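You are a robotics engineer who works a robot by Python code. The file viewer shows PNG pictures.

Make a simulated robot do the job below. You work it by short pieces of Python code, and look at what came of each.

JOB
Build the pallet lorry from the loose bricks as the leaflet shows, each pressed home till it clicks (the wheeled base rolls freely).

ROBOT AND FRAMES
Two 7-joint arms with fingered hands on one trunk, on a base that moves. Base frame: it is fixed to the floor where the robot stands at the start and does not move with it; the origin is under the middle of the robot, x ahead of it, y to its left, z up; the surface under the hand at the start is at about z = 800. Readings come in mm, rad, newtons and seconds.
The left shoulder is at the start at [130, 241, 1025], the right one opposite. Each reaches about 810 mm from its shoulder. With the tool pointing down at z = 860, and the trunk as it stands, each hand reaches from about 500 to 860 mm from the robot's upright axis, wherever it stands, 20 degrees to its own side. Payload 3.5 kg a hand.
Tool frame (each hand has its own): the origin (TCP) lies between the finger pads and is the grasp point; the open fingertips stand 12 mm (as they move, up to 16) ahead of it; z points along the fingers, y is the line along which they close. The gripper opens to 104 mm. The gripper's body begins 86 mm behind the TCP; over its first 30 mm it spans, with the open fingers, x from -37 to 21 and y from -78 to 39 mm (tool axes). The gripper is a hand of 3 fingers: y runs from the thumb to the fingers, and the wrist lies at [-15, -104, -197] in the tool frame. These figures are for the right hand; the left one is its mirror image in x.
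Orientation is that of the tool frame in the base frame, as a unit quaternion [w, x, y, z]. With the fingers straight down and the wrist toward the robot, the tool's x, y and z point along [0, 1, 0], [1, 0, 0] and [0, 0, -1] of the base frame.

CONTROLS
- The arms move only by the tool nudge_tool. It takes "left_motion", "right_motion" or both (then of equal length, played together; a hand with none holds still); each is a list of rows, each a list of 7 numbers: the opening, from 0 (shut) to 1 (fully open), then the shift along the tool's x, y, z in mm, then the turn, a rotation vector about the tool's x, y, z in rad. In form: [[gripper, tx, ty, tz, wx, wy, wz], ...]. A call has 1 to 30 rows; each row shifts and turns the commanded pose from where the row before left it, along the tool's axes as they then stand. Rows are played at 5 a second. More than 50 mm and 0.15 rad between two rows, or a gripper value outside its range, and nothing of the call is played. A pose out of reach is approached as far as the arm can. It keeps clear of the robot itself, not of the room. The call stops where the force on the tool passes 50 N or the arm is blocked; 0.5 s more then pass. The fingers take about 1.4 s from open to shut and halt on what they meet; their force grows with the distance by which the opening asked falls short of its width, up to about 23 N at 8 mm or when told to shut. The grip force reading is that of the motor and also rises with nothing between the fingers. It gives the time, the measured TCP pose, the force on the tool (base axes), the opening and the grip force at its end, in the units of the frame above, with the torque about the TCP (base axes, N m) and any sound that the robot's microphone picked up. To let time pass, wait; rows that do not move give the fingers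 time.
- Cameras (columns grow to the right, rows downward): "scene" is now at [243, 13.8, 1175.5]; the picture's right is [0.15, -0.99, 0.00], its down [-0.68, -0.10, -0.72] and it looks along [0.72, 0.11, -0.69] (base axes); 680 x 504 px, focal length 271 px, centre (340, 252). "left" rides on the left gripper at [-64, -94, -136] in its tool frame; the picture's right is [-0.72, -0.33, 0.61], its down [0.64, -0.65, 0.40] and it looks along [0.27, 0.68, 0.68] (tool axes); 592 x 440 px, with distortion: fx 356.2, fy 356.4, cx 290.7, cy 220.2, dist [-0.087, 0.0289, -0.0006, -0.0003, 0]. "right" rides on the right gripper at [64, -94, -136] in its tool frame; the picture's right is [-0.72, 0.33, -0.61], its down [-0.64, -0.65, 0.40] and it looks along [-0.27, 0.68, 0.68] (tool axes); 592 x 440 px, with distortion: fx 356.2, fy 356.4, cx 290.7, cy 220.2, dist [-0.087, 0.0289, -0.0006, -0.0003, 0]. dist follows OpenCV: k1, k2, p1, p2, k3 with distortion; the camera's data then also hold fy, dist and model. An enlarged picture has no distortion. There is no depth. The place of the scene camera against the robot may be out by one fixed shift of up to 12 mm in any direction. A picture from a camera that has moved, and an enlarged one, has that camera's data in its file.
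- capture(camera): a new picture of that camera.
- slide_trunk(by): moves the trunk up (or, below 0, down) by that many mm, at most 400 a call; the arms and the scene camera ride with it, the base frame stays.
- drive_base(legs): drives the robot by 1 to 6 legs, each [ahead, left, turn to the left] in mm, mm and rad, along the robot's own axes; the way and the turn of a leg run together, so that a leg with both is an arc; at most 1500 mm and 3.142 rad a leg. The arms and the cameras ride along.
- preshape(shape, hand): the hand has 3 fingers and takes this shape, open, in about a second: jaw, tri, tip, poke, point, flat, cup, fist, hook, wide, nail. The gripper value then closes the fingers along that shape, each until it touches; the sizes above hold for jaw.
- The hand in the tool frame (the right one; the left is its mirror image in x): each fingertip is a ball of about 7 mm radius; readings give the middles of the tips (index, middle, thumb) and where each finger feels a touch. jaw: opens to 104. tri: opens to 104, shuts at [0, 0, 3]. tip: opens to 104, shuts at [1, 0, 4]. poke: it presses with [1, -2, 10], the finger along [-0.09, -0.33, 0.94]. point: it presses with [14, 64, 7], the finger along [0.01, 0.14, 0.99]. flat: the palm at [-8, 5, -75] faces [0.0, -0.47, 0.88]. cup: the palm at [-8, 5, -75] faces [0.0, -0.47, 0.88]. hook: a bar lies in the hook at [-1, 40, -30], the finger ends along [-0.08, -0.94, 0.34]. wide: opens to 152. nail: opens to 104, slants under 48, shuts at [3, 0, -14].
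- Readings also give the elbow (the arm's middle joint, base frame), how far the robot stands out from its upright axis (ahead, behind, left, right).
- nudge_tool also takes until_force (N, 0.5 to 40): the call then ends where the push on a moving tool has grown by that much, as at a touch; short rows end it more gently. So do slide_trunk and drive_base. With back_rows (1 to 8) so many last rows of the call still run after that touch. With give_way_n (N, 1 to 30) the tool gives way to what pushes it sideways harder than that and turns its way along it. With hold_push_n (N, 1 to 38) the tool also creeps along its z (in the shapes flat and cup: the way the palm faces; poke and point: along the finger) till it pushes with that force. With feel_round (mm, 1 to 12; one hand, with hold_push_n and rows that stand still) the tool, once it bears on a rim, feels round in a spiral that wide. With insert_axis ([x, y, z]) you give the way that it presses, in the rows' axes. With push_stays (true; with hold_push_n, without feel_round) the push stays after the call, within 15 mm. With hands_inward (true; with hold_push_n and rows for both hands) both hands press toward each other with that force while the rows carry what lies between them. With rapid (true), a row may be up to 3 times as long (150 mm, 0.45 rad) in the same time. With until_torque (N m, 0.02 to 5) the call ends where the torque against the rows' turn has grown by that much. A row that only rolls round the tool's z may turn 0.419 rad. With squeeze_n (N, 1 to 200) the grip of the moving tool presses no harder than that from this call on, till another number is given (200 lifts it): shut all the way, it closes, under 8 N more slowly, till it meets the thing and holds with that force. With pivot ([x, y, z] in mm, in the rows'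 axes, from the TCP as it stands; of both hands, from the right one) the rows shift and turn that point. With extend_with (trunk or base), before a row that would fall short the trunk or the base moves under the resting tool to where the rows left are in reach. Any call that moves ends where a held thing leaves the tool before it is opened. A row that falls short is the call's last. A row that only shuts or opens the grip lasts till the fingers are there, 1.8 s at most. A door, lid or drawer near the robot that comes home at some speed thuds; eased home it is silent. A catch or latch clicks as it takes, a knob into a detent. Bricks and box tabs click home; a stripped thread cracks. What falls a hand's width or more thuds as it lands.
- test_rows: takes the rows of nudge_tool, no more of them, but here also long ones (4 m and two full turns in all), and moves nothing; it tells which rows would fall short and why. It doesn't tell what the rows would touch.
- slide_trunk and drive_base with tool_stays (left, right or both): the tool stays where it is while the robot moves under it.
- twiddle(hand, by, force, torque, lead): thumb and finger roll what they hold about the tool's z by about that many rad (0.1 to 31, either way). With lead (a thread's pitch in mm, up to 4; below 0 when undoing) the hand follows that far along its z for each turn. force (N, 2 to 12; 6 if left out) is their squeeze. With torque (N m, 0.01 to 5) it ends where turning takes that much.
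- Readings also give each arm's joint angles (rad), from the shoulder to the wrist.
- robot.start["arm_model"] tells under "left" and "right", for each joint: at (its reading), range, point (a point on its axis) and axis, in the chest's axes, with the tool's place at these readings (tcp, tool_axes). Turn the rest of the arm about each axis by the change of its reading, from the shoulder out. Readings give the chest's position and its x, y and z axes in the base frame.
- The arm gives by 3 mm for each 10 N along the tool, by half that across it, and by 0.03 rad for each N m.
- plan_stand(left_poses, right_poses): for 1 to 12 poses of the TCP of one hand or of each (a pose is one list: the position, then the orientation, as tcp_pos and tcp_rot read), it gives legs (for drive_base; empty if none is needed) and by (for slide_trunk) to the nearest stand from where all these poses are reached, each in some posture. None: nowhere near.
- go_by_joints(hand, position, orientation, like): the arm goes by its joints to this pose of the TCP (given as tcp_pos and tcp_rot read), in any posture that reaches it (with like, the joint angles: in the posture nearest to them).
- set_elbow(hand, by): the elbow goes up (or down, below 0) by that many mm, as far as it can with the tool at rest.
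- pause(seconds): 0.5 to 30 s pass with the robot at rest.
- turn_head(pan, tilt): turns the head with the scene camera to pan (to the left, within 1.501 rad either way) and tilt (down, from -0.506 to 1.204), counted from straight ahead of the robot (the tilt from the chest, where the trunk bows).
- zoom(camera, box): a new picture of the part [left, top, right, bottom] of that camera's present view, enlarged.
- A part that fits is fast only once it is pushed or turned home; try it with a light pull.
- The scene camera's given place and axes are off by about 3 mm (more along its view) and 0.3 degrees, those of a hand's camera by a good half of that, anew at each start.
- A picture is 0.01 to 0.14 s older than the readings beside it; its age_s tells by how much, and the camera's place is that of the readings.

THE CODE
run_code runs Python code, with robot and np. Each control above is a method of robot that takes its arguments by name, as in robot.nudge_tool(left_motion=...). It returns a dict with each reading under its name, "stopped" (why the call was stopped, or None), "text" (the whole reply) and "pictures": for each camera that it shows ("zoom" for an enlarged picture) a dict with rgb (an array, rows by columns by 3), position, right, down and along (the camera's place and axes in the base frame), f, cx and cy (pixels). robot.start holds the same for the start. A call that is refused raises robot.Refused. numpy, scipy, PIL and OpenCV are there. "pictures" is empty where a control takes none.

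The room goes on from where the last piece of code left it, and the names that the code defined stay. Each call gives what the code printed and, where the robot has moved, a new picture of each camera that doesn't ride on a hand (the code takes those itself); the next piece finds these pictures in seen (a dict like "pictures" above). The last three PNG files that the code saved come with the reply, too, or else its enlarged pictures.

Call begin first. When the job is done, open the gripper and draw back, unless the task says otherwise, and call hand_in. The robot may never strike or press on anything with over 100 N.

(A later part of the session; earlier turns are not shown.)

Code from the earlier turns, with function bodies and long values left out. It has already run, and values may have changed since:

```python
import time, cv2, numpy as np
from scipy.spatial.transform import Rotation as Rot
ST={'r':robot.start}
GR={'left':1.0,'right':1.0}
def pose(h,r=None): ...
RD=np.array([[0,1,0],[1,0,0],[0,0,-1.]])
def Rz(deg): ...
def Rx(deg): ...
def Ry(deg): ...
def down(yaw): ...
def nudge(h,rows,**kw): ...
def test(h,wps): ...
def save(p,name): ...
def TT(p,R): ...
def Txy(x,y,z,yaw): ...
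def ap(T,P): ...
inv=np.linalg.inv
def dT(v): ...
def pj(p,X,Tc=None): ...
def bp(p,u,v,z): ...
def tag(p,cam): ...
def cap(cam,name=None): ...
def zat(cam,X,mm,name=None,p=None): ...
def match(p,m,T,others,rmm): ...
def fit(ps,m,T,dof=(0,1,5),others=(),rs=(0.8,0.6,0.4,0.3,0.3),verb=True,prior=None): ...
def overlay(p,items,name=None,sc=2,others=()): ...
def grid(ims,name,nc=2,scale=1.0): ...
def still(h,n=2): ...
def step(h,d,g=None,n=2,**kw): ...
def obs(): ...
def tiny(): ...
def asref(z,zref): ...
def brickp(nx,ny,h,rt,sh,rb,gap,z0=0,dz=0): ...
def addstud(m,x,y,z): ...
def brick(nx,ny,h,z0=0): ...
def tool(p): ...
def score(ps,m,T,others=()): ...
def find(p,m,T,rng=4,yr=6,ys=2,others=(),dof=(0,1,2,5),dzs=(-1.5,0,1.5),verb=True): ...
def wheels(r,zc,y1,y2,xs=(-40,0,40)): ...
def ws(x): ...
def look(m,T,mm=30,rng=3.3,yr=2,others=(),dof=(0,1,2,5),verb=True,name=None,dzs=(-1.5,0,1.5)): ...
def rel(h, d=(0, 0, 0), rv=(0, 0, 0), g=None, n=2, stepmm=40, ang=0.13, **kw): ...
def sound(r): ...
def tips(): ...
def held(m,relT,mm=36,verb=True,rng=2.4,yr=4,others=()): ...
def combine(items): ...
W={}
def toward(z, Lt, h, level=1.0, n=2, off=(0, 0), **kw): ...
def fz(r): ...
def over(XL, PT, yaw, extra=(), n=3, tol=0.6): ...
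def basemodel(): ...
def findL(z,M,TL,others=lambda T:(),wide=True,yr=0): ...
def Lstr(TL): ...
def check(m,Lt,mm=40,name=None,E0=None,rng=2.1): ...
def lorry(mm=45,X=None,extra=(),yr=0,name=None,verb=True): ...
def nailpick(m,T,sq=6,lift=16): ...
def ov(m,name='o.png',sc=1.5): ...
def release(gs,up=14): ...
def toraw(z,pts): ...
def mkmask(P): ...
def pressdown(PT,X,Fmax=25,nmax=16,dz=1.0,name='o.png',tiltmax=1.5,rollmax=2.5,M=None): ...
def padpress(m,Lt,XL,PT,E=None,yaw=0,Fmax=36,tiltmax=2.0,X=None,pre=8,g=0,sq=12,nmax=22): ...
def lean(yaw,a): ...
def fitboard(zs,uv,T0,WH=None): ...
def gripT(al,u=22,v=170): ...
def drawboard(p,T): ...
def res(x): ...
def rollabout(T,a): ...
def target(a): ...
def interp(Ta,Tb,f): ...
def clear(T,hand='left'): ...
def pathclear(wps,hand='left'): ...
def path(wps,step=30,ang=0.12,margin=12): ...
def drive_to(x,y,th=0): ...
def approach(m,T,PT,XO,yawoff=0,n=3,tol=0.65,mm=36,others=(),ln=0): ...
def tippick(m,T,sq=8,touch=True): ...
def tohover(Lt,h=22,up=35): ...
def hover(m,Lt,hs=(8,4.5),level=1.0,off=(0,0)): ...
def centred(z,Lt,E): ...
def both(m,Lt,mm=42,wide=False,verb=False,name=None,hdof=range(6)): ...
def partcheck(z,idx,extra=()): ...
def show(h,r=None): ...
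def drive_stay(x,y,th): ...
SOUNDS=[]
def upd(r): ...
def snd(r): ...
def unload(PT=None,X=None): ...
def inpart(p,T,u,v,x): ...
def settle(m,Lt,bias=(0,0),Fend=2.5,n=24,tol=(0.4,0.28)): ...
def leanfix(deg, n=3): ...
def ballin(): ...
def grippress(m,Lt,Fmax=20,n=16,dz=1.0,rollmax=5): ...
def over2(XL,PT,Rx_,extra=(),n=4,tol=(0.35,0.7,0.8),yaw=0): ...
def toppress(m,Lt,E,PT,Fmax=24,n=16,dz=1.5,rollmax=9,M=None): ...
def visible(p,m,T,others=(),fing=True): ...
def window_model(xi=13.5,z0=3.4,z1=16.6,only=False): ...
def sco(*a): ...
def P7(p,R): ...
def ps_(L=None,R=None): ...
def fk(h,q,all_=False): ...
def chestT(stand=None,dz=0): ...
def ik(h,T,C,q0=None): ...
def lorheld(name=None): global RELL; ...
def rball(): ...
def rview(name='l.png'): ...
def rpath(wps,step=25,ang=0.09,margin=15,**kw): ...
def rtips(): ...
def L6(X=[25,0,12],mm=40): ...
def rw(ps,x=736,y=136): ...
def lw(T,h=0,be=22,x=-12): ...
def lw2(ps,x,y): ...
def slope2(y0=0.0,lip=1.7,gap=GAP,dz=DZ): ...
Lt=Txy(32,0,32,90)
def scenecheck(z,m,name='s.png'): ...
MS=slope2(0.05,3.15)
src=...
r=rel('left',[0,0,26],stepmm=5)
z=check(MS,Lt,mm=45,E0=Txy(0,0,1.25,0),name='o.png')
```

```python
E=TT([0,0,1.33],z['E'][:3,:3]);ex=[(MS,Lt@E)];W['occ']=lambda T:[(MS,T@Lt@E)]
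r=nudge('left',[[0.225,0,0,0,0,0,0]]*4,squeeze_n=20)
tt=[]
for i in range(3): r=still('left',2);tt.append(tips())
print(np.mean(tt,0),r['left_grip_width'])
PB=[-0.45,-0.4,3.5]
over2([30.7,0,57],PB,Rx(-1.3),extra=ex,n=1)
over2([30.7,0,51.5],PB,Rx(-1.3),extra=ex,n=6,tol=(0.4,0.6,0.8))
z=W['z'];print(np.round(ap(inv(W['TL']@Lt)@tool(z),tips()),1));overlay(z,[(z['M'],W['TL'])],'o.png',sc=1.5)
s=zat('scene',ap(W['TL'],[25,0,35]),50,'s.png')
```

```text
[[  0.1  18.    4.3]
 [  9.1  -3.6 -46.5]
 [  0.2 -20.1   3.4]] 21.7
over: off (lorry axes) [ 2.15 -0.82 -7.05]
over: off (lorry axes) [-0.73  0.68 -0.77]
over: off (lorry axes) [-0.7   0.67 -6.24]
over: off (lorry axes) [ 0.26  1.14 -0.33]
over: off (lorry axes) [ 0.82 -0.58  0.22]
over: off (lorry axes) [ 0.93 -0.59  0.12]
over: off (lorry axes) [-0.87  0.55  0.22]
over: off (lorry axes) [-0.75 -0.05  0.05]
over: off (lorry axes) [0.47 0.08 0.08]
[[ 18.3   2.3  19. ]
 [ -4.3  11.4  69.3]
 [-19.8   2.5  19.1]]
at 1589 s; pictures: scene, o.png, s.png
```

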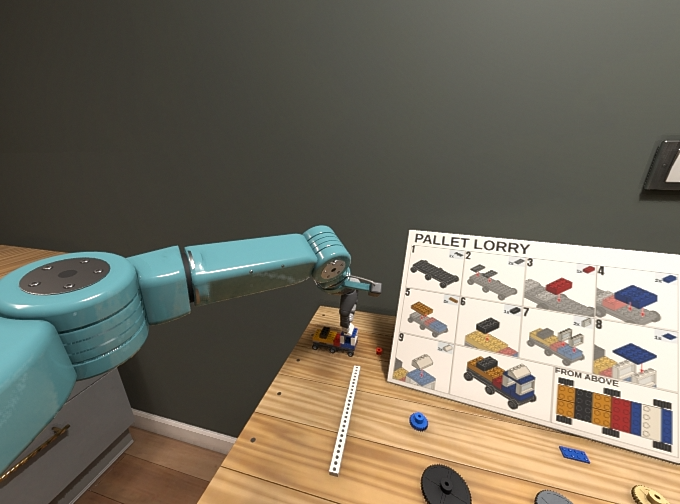

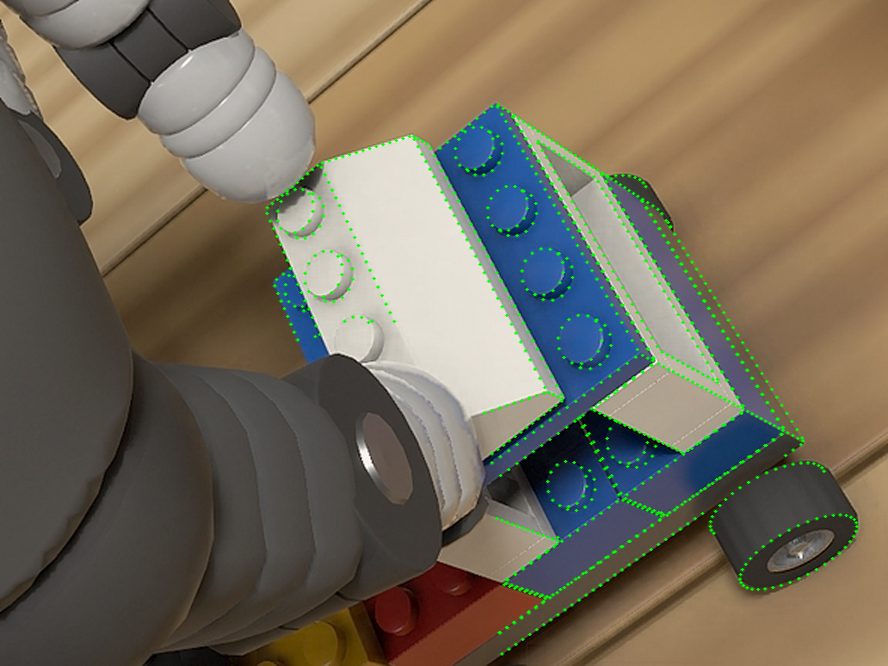

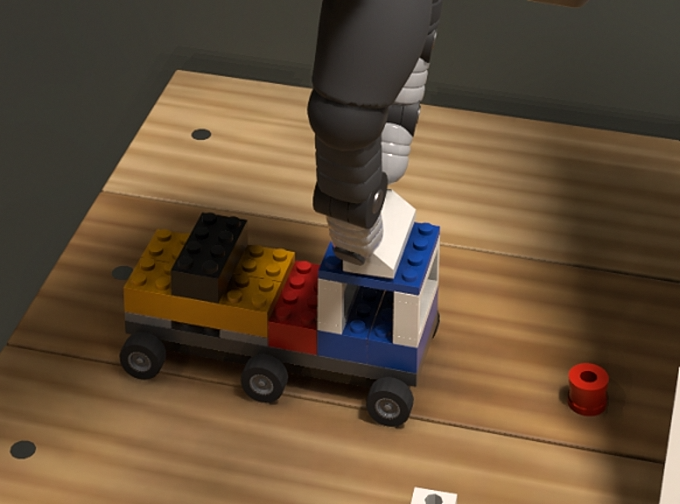

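```python
PB=[-0.2,-0.9,3.7]
over2([30.8,0,50.8],PB,Rx(-1.3),extra=ex,n=6,tol=(0.45,0.55,1.0))
src='''
def slopepress(E,PT,Fmax=19,n=16,dz=1.5,rollmax=5,drift=1.6):
    W['clicked']=0
    for i in range(n):
        r=rel('left',[0,0,-dz],n=3);z=zat('left',ap(W['TL']@Lt,[0,0,0]),44)
        oc=lambda T:[(MS,T@Lt@E)]
        TL=findL(z,W['ML'],W['TL'],others=oc);T6=fit(z,W['ML'],TL,range(6),oc(TL),rs=(1.0,0.7,0.5,0.3),verb=False)
        c=[fit(z,MS,T6@Lt@E@dT([0,0,a,b,0,0]),range(6),rs=(0.6,0.45,0.3,0.25),verb=False) for a,b in((0,0),(-0.6,-3),(-0.6,3),(-1.1,0))]
        Tp=max(c,key=lambda T:score(z,MS,T));E1=inv(T6@Lt)@Tp;W['TL']=TL;W['Tp']=Tp;W['z']=z
        eu=Rot.from_matrix(E1[:3,:3]).as_euler('ZYX',degrees=True);e6=Rot.from_matrix(T6[:3,:3]).as_euler('ZYX',degrees=True)
        hz,miss=centred(z,Lt,E1);pt=ap(inv(T6@Lt)@tool(z),PT);tp=tips();F=r['left_ft_force']
        if F[2]<2 or 'pt0' not in W: W['pt0']=pt
        print(i,'F',F,'pt',np.round(pt,1),'c %.2f %.2f pitch %.1f roll %.1f'%(hz,miss,eu[1],eu[2]),'tilt %.1f %.1f'%tuple(e6[1:]),'sc %.2f %.2f'%(score(z,MS,Tp),score(z,W['ML'],T6,oc(T6))),tp[0].tolist(),tp[2].tolist(),'gf',r['left_grip_force'])
        E=TT([0,0,np.clip(hz,0,1.5)],E1[:3,:3])
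        if 'click' in r['text']: W['clicked']=1
        if W['clicked'] or F[2]>Fmax or abs(eu[2])>rollmax or abs(eu[1])>3.5 or max(abs(e6[1:]))>2.5 or score(z,MS,Tp)<2.2 or abs(pt[1]-W['pt0'][1])>drift or r['stopped']: break
    ov(MS);return E
'''
open('lib26.py','w').write(src);exec(src);W.pop('pt0',None)
E=slopepress(E,PB,Fmax=18.5,n=18)
```

```text
over: off (lorry axes) [ 0.82  0.58 -0.39]
over: off (lorry axes) [-0.32 -0.46  0.26]
0 F [-0.3, 0.1, 0.4] pt [ 0.3  1.  17.4] c 1.32 0.08 pitch -0.4 roll -2.4 tilt 0.4 -0.2 sc 2.83 2.96 [0.1, 18.0, 4.3] [0.2, -20.1, 3.4] gf 0.0
1 F [-0.4, 0.1, 1.8] pt [ 0.2  0.7 16.9] c 1.31 0.08 pitch -0.7 roll -2.5 tilt 0.4 -0.1 sc 2.85 2.97 [0.1, 18.0, 4.3] [0.2, -20.1, 3.4] gf 0.0
2 F [-1.1, -0.2, 3.1] pt [ 0.4  0.8 15.9] c 1.30 0.08 pitch -0.8 roll -2.5 tilt 0.3 -0.1 sc 2.86 2.98 [0.0, 18.8, 4.0] [0.2, -20.1, 3.4] gf 0.2
3 F [-1.0, 0.4, 4.5] pt [ 0.6  0.6 15.5] c 1.29 0.08 pitch -1.0 roll -2.3 tilt 0.3 -0.1 sc 2.84 2.98 [0.0, 18.8, 4.0] [0.2, -20.1, 3.4] gf 0.1
4 F [-2.2, -0.4, 6.4] pt [ 0.7  0.2 15.1] c 1.30 0.08 pitch -1.2 roll -1.9 tilt 0.3 -0.1 sc 2.88 2.96 [0.6, 18.8, 3.1] [0.2, -20.1, 3.4] gf 4.9
5 F [-3.2, 0.1, 8.8] pt [ 0.2  0.3 14.7] c 1.30 0.08 pitch -1.2 roll -1.7 tilt 0.3 -0.1 sc 2.88 2.96 [0.4, 17.1, 3.7] [0.6, -18.4, 1.9] gf 5.2
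6 F [-3.5, -0.1, 11.0] pt [ 0.1  0.1 14.4] c 1.25 0.08 pitch -1.1 roll -1.8 tilt 0.3 -0.1 sc 2.88 2.98 [0.4, 17.1, 3.7] [0.6, -18.4, 1.9] gf 5.0
7 F [-3.4, 0.4, 12.6] pt [-0.   0.1 14.3] c 1.23 0.10 pitch -1.1 roll -1.9 tilt 0.3 -0.1 sc 2.82 2.96 [0.0, 18.3, 2.9] [0.6, -18.4, 1.9] gf 4.6
8 F [-3.5, -0.1, 14.4] pt [-0.1  0.1 14.1] c 1.17 0.09 pitch -1.1 roll -2.0 tilt 0.3 -0.1 sc 2.83 2.96 [0.0, 18.3, 2.9] [0.6, -18.4, 1.9] gf 5.3
9 F [-3.1, 0.2, 15.8] pt [-0.   0.1 13.8] c 1.10 0.10 pitch -1.7 roll -2.8 tilt 0.4 -0.1 sc 2.87 2.95 [0.4, 16.3, 2.5] [0.6, -18.4, 1.9] gf 5.3
10 F [-2.2, -0.2, 16.7] pt [-0.   0.3 13.5] c 0.92 0.11 pitch -2.2 roll -3.6 tilt 0.4 -0.1 sc 2.87 2.97 [0.4, 16.3, 2.5] [0.6, -18.4, 1.9] gf 5.0
11 F [-3.4, -0.4, 18.1] pt [-0.   0.4 13.5] c 0.79 0.12 pitch -2.1 roll -3.1 tilt 0.4 -0.2 sc 2.85 2.98 [0.6, 18.1, 3.0] [0.6, -18.4, 1.9] gf 5.0
12 F [-3.3, -0.2, 21.4] pt [ 0.1  0.4 13.4] c 0.73 0.13 pitch -2.2 roll -2.9 tilt 0.4 -0.2 sc 2.81 2.95 [0.6, 18.1, 3.0] [0.6, -18.4, 1.9] gf 5.3
at 1603 s; pictures: scene, o.png
```

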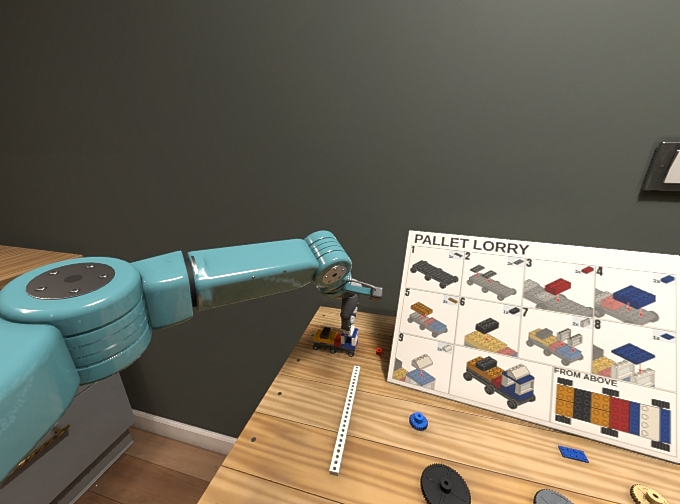

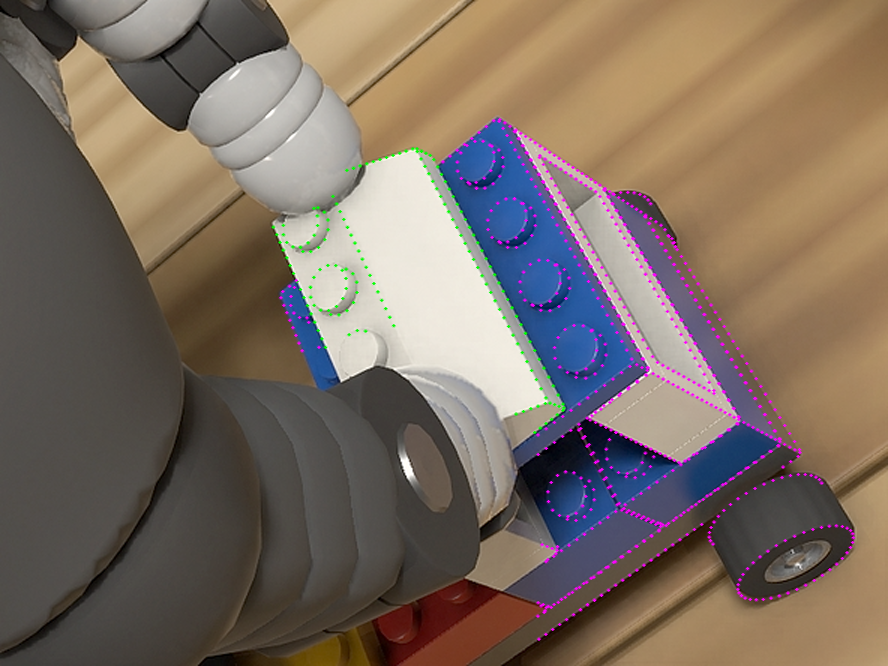

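```python
def cop():
    tq=[];F=[]
    for i in range(4): r=still('left',2);tq.append(r['left_wrist_torque']);F.append(r['left_ft_force'])
    tq=np.mean(tq,0)*1000;F=np.mean(F,0);h=9
    print('F',np.round(F,1),'tq',np.round(tq),'cop dx %.1f dy %.1f'%(-(tq[1]+h*F[0])/F[2],(tq[0]-h*F[1])/F[2]))
cop()
ax=(W['TL']@Lt)[:3,1]
def tilt(deg):
    p,R=pose('left');rv=ax*np.radians(deg);b=R@np.array([0,-0.9,8.0])
    return rel('left',b-Rot.from_rotvec(rv).as_matrix()@b,rv,n=3,ang=0.02)
r=tilt(2.0);cop()
E=slopepress(E,PB,Fmax=18.5,n=1,dz=0.01)
```

```text
F [-3.8  0.  20.8] tq [ 12. 125.  18.] cop dx -4.4 dy 0.6
F [-3.1  0.5 19. ] tq [10. 80. 18.] cop dx -2.7 dy 0.3
0 F [-2.7, 0.4, 19.5] pt [ 0.5 -0.1 12.9] c 0.22 0.11 pitch -1.3 roll -0.8 tilt 0.4 -0.1 sc 2.85 2.94 [0.5, 17.6, 4.6] [-0.1, -19.3, 3.1] gf 4.7
at 1609 s; pictures: scene, o.png
```

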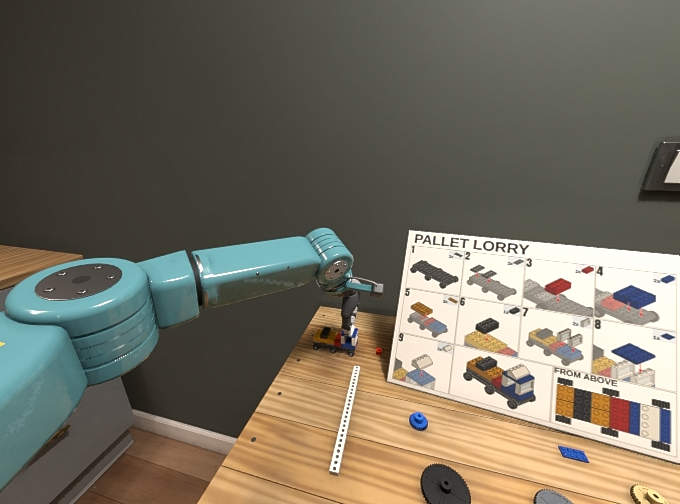

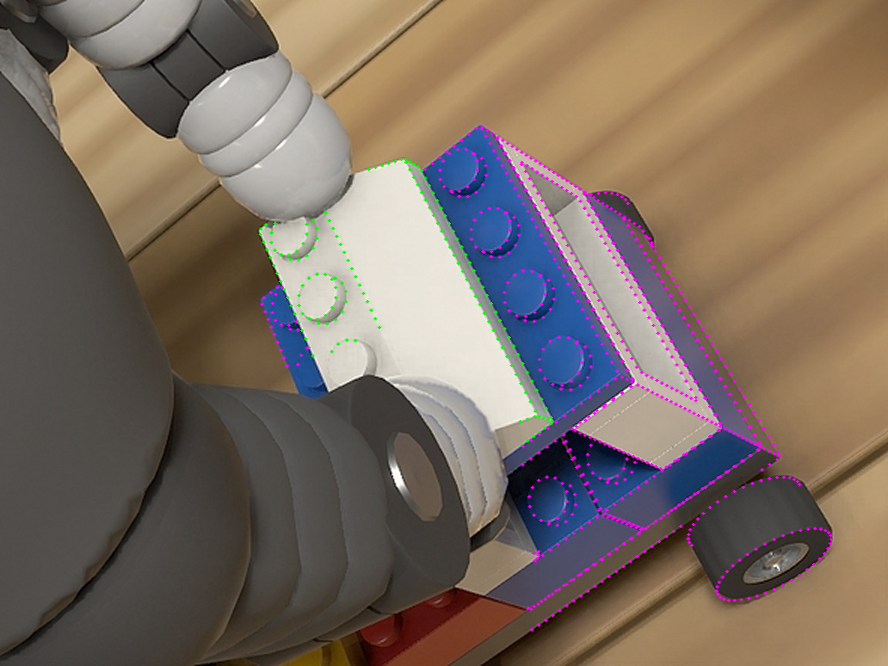

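```python
r=tilt(1.2);cop()
E=slopepress(E,PB,Fmax=21.5,n=4,dz=1.2,drift=1.5)
```

```text
>> 1610.4 heard: click
F [-1.7  0.3 19. ] tq [ 10. 108.  25.] cop dx -4.9 dy 0.4
0 F [-2.7, 1.7, 20.4] pt [ 0.9 -0.2 12.5] c 0.00 0.10 pitch -0.5 roll -0.8 tilt 0.4 -0.1 sc 2.79 2.94 [0.5, 17.6, 4.6] [0.4, -19.3, 3.0] gf 4.9
1 F [-3.1, 0.7, 22.9] pt [ 0.8 -0.2 12.4] c 0.01 0.10 pitch -0.6 roll -0.7 tilt 0.4 -0.1 sc 2.80 2.95 [0.5, 17.6, 4.6] [0.4, -19.3, 3.0] gf 5.0
at 1614 s; pictures: scene, o.png
```

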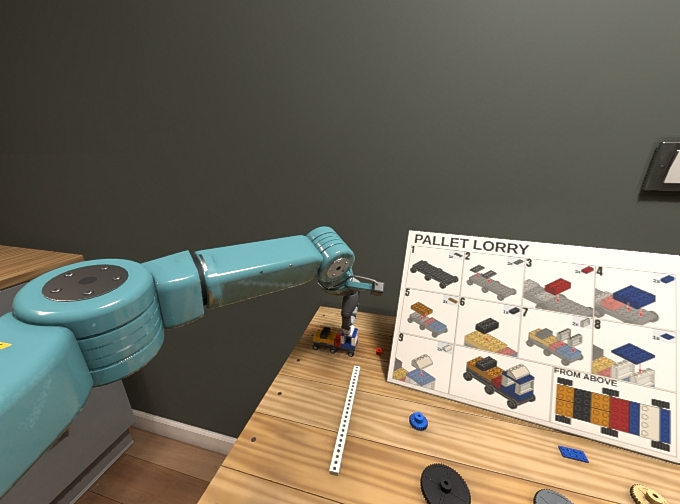

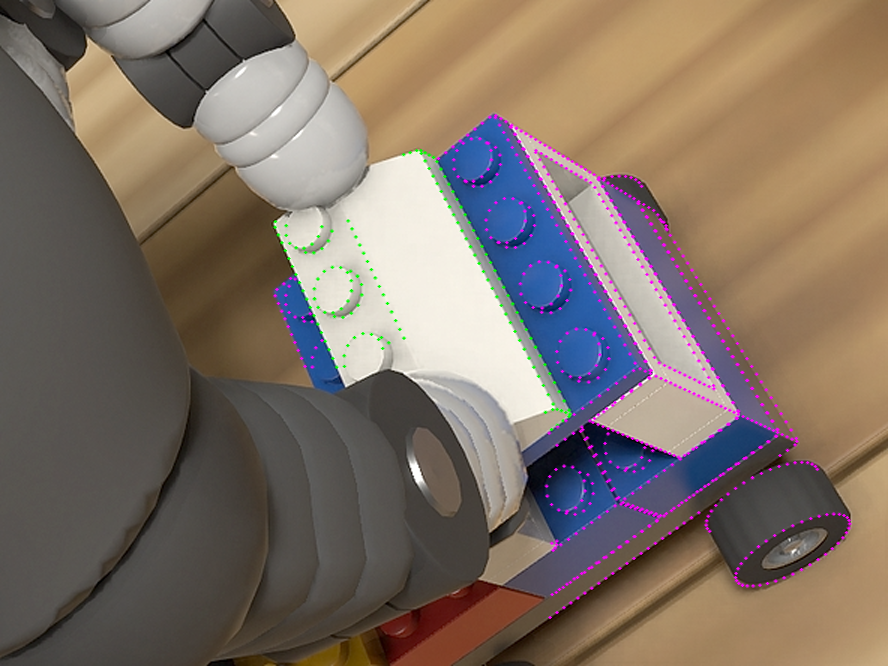

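```python
for i in range(8):
    F=ST['r']['left_ft_force'][2]
    if F<4.5: break
    r=rel('left',[0,0,max((F-3)/1.8,1.2)],stepmm=2,n=3);print(r['left_ft_force'],r['left_grip_force'])
r=nudge('left',[[g,0,0,0,0,0,0] for g in (0.26,0.30,0.34,0.38,0.42,0.42)]);show('left')
r=rel('left',[0,0,12],stepmm=2);r=rel('left',[0,10,20],stepmm=8);show('left')
z=check(MS,Lt,mm=45,E0=Txy(0,0,0.05,0),name='o.png');print(SOUNDS[-6:])
```

```text
[-1.9, 0.1, 8.8] 5.1
[0.4, 0.0, -0.3] 0.2
left t 1619.1 p [745.3 101.1 862.4] yaw -4.1 tilt 1.7 F [0.5, -0.3, 0.0] w 44.1 gf 0.0
left t 1621.9 p [744.3 112.1 894.1] yaw -4.1 tilt 1.8 F [0.0, 0.1, 0.3] w 44.2 gf 0.0
stud shift [1.47 2.29 1.23 1.85 1.16]
on lorry [0.04 -0.82 0.02] yaw -0.02 pitch -0.44 roll -0.06 | z if centred -0.76 (miss 0.68) | sc 2.73 2.32 | L 745.8 145.7 815.7 -93.87
[(981.4, 'heard: click'), (1109.6, 'heard: click'), (1371.3, 'heard: click'), (1508.6, 'heard: click'), (1610.4, 'heard: click')]
at 1622 s; pictures: scene, o.png
```

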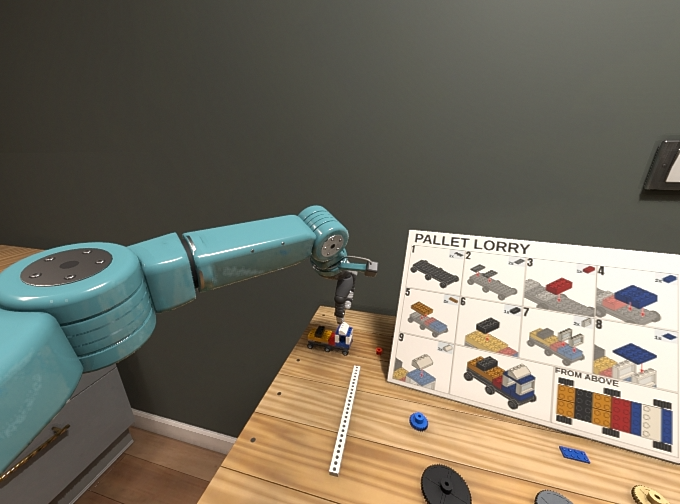

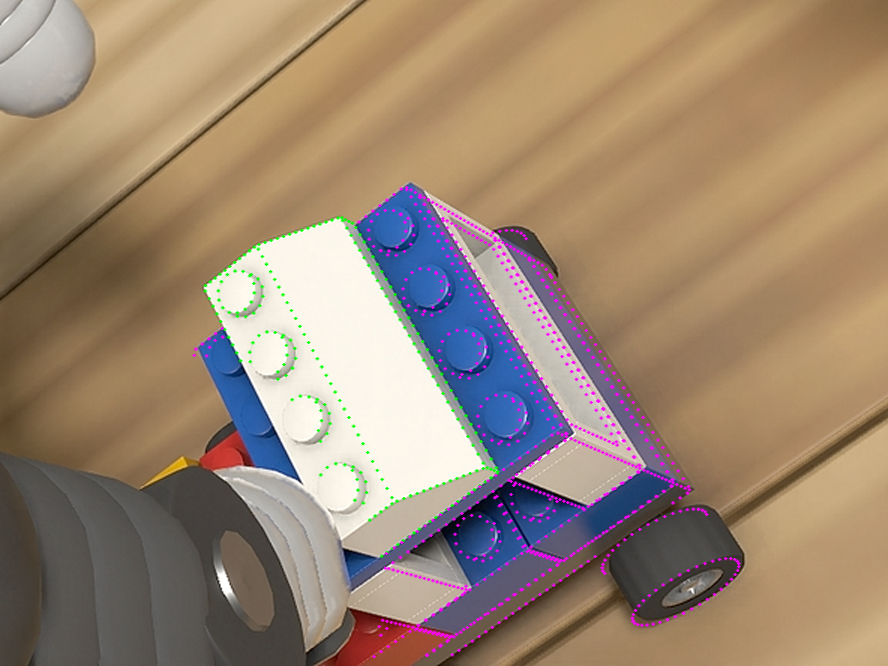

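```python
W['parts'].append((MS,Lt));W['ML']=combine(W['parts']);W['occ']=lambda T:()
path([((752,175,905),down(-4))],step=15)
z=lorry(mm=62,X=[2,0,15],yr=2);z=lorry(mm=62,X=[2,0,15],yr=1,name='o.png')
for i in range(3,len(W['parts'])): partcheck(z,i)
```

```text
left t 1624.0 p [753.  175.1 905.7] yaw -4.1 tilt 0.2 F [-0.2, -0.1, 1.0] w 44.2 gf 0.1
  clearance board, wall [ 97. 103.]
L 744.7 144.3 815.9 -94.09 sc 2.85
L 744.7 144.3 815.9 -94.09 sc 2.87
part 3 [-0.10 0.12 0.00] yaw 0.25 pitch 0.29 roll 0.42 c -0.15 0.14 n 270
part 4 [0.13 0.20 -0.69] yaw -0.24 pitch 0.41 roll 0.33 c -0.30 0.19 n 64
part 5 [0.91 0.26 -3.42] yaw 0.56 pitch 0.89 roll 0.54 c -1.16 0.33 n 57
part 6 [0.39 -0.24 -0.94] yaw 0.29 pitch -0.68 roll 1.12 c -0.13 0.21 n 265
part 7 [-0.24 0.23 -0.59] yaw 0.17 pitch 0.51 roll 0.14 c 0.14 0.06 n 309
part 8 [0.21 0.25 -0.50] yaw 0.16 pitch 0.08 roll 0.52 c 0.13 0.10 n 297
part 9 [-1.47 -0.09 4.37] yaw 0.53 pitch -0.01 roll 0.42 c 0.81 0.13 n 199
part 10 [1.41 -0.42 4.13] yaw 0.12 pitch -0.18 roll -0.96 c 0.60 0.24 n 230
part 11 [0.13 -0.02 -0.45] yaw 0.19 pitch 0.15 roll 0.32 c -0.15 0.02 n 308
part 12 [0.04 -0.11 -0.15] yaw 0.21 pitch -0.04 roll -0.19 c -0.08 0.11 n 279
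at 1624 s; pictures: scene, o.png
```

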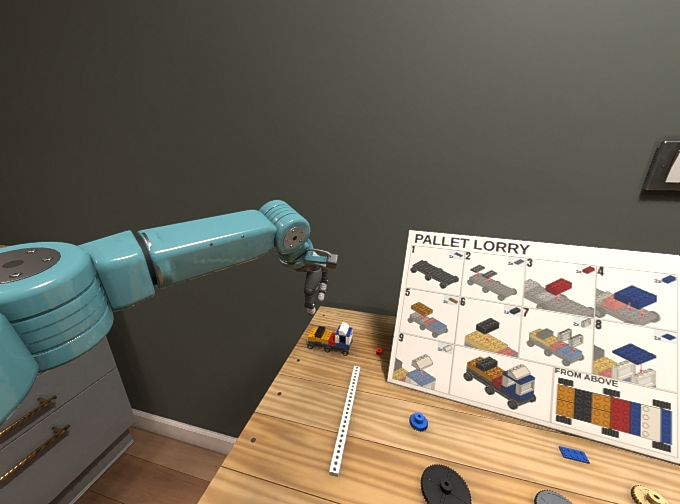

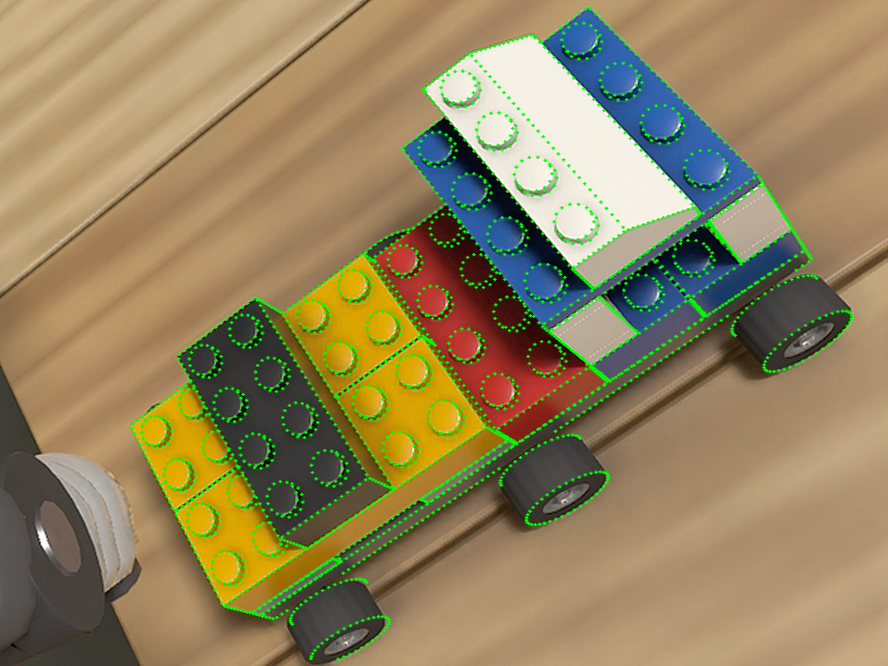

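```python
Rs=Rz(-4)@Ry(-38)@RD
wps=[((700,215,910),Rz(-4)@Ry(-15)@RD),((690,225,870),Rs),((700,228,845),Rs)]
print(test('left',wps));path(wps,step=20,ang=0.08)
l=cap('left');print(l['position'])
z=zat('left',ap(W['TL'],[0,0,15]),66,p=l)
def upright(z,X,sc=2,g=0.7):
    a=np.asarray(z['rgb']);a=(255*(a/255)**g).astype(np.uint8);uv=pj(z,np.array([X,np.array(X)+[0,0,10]]));d=uv[1]-uv[0];ang=np.degrees(np.arctan2(d[0],-d[1]))
    M=cv2.getRotationMatrix2D((float(uv[0,0]),float(uv[0,1])),ang,sc);M[:,2]+=np.array([a.shape[1]*sc/2,a.shape[0]*sc/2*0.8])-uv[0]
    return cv2.warpAffine(a,M,(int(a.shape[1]*sc),int(a.shape[0]*sc*0.8)),flags=cv2.INTER_CUBIC)
save(upright(z,ap(W['TL'],[0,0,15])),'z.png')
T=find(z,W['ML'],W['TL'],rng=4,yr=1,ys=1,dof=range(6));print(score(z,W['ML'],T));overlay(z,[(W['ML'],T)],'o.png',sc=2)
```

```text
every row is in reach
left fingertips at the last pose, as now bent (base frame): [[725.0, 226.0, 859.0], [668.0, 239.0, 879.0], [678.0, 229.0, 824.0]]
left t 1628.4 p [699.5 227.5 847.2] yaw -3.8 tilt 38.1 F [0.2, 0.2, -0.1] w 44.3 gf 0.1
  clearance board, wall [158. 109.]
[539.5 177.4 894.6]
[746.06 145.44 815.57] yaw -93.75 pitch 0.27 roll 0.24 n 2551/2713 med 0.062
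3.0126753904443593
at 1628 s; pictures: scene, z.png, o.png
```

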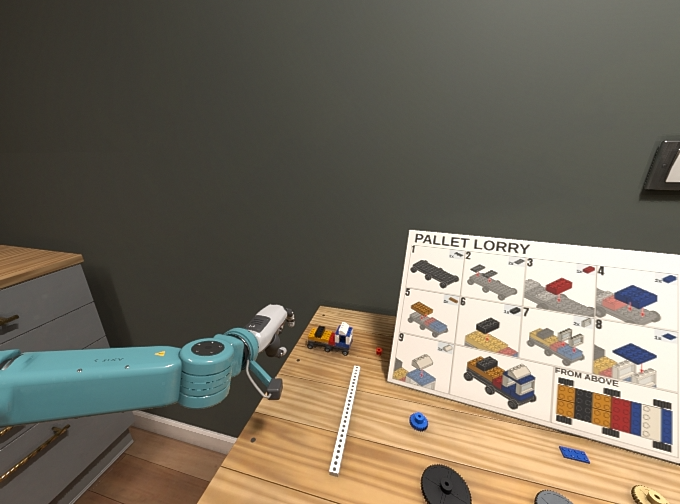

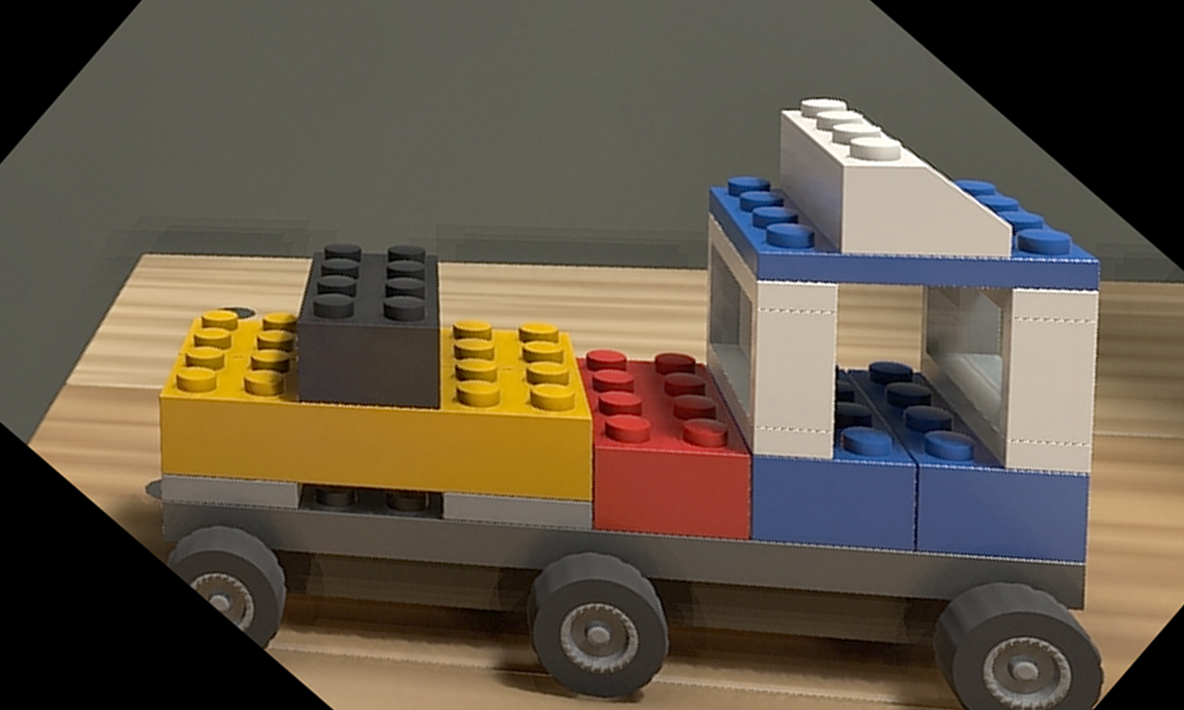

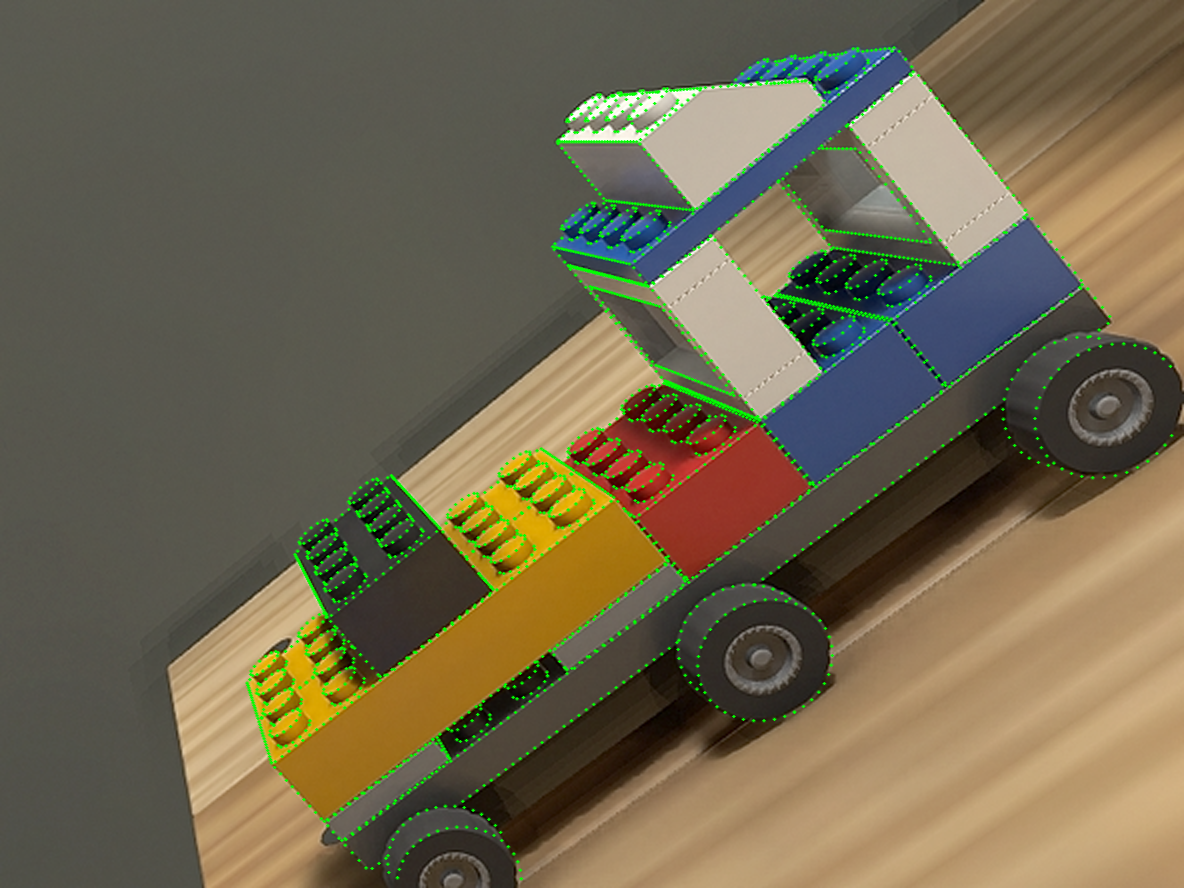

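```python
print(robot.start['left_tcp_pos'],robot.start['right_tcp_pos'],robot.start['head pan, tilt'])
wps=[((690,235,900),Rs),((600,280,980),down(-4)),((470,330,1080),down(0))]
print(test('left',wps));path(wps,step=25,ang=0.1)
r=upd(robot.preshape(shape='jaw',hand='left'));GR['left']=1.0
r=nudge('left',[[1,0,0,0,0,0,0]]*3,squeeze_n=200)
pn_,tl_=robot.start['head pan, tilt'];r=upd(robot.turn_head(pan=pn_,tilt=tl_));r=upd(robot.pause(seconds=2))
s=cap('scene');grid([robot.start['pictures']['scene'],s],'s.png');show('left');show('right');print(SOUNDS[-3:])
```

```text
[484.7, 235.7, 1089.5] [501.4, -197.6, 1117.4] [0.152, 0.761]
every row is in reach
left fingertips at the last pose, as now bent (base frame): [[501.0, 330.0, 1075.0], [468.0, 339.0, 1126.0], [442.0, 330.0, 1076.0]]
left t 1633.9 p [ 471.   328.6 1081. ] yaw 0.2 tilt 0.1 F [0.8, 0.0, 0.9] w 44.3 gf 0.1
  clearance board, wall [202. 188.]
left t 1639.1 p [ 471.1  328.6 1081. ] yaw 0.2 tilt 0.1 F [-0.4, -0.4, -0.5] w 98.9 gf 0.0
right t 1639.1 p [ 413.2 -420.3 1123.9] yaw -0.6 tilt 0.1 F [-0.7, 0.0, 0.7] w 98.0 gf 0.0
[(1371.3, 'heard: click'), (1508.6, 'heard: click'), (1610.4, 'heard: click')]
at 1639 s; pictures: scene, s.png
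```

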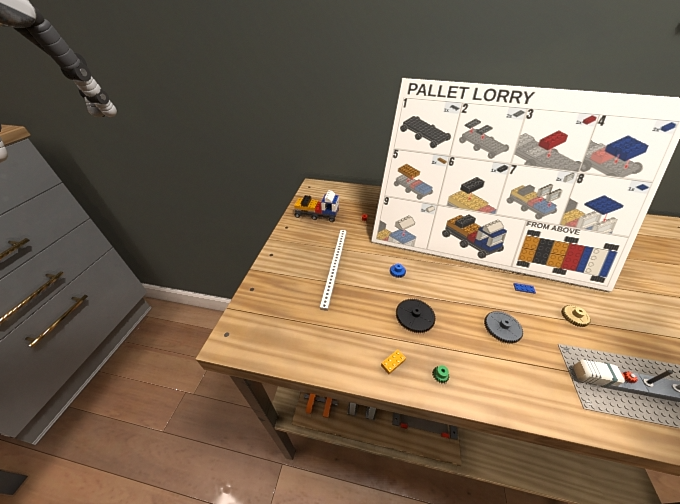

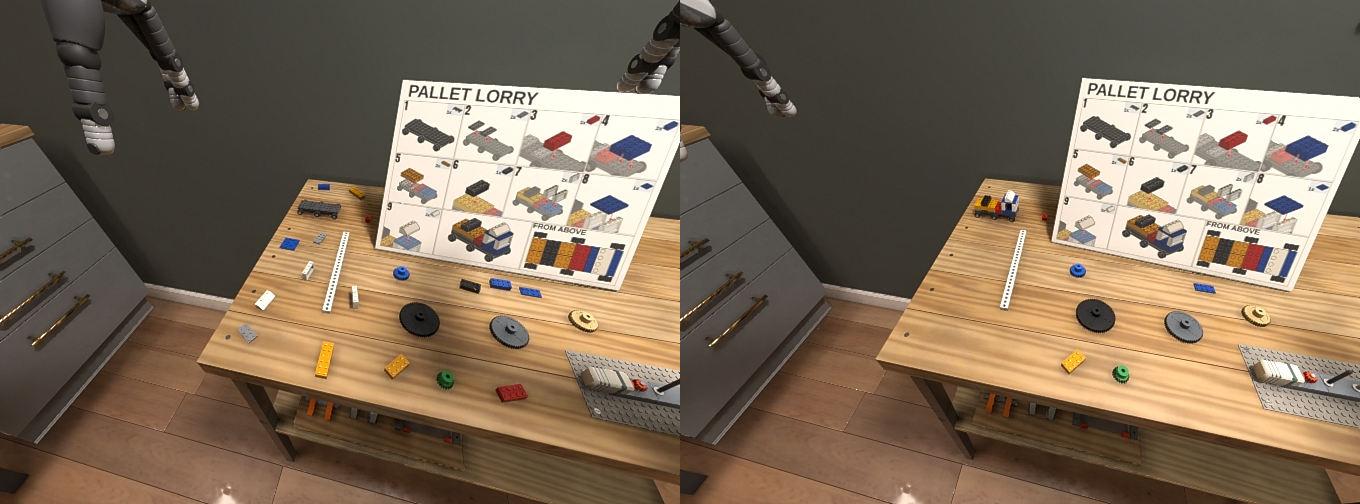

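```python
s0=tag(robot.start['pictures']['scene'],'scene')
items={'spool':((368,218),(364,216),805),'beam top':((346,233),(343,231),808),'beam end':((327,311),(324,308),804),'blue gear':((401,271),(397,269),810),'black gear':((419,316),(415,313),808),'grey gear':((509,328),(504,324),808),'yellow gear':((583,318),(576,313),808),'green gear':((445,377),(441,372),810),'yellow plate':((397,366),(393,361),803),'blue plate':((530,292),(524,288),803),'leaflet L':((376,247),(372,241),800),'leaflet R':((620,290),(612,290),800)}
for k,(a,b,zz) in items.items(): print(k,np.round(bp(s,*b,zz)-bp(s0,*a,zz))[:2])
z=zat('scene',ap(W['TL'],[0,0,15]),75,'z.png')
```

```text
spool [1. 2.]
beam top [1. 0.]
beam end [0. 1.]
blue gear [-2.  1.]
black gear [-2.  0.]
grey gear [-1. -1.]
yellow gear [-0. -0.]
green gear [-1. -0.]
yellow plate [0. 1.]
blue plate [-0.  0.]
leaflet L [12.  2.]
leaflet R [-12.   6.]
at 1639 s; pictures: z.png
```

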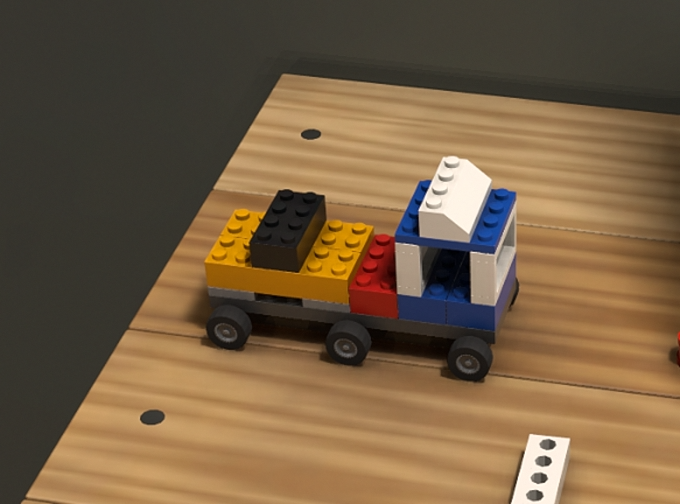

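Request:
hand_in()

```text
Handed in.
```

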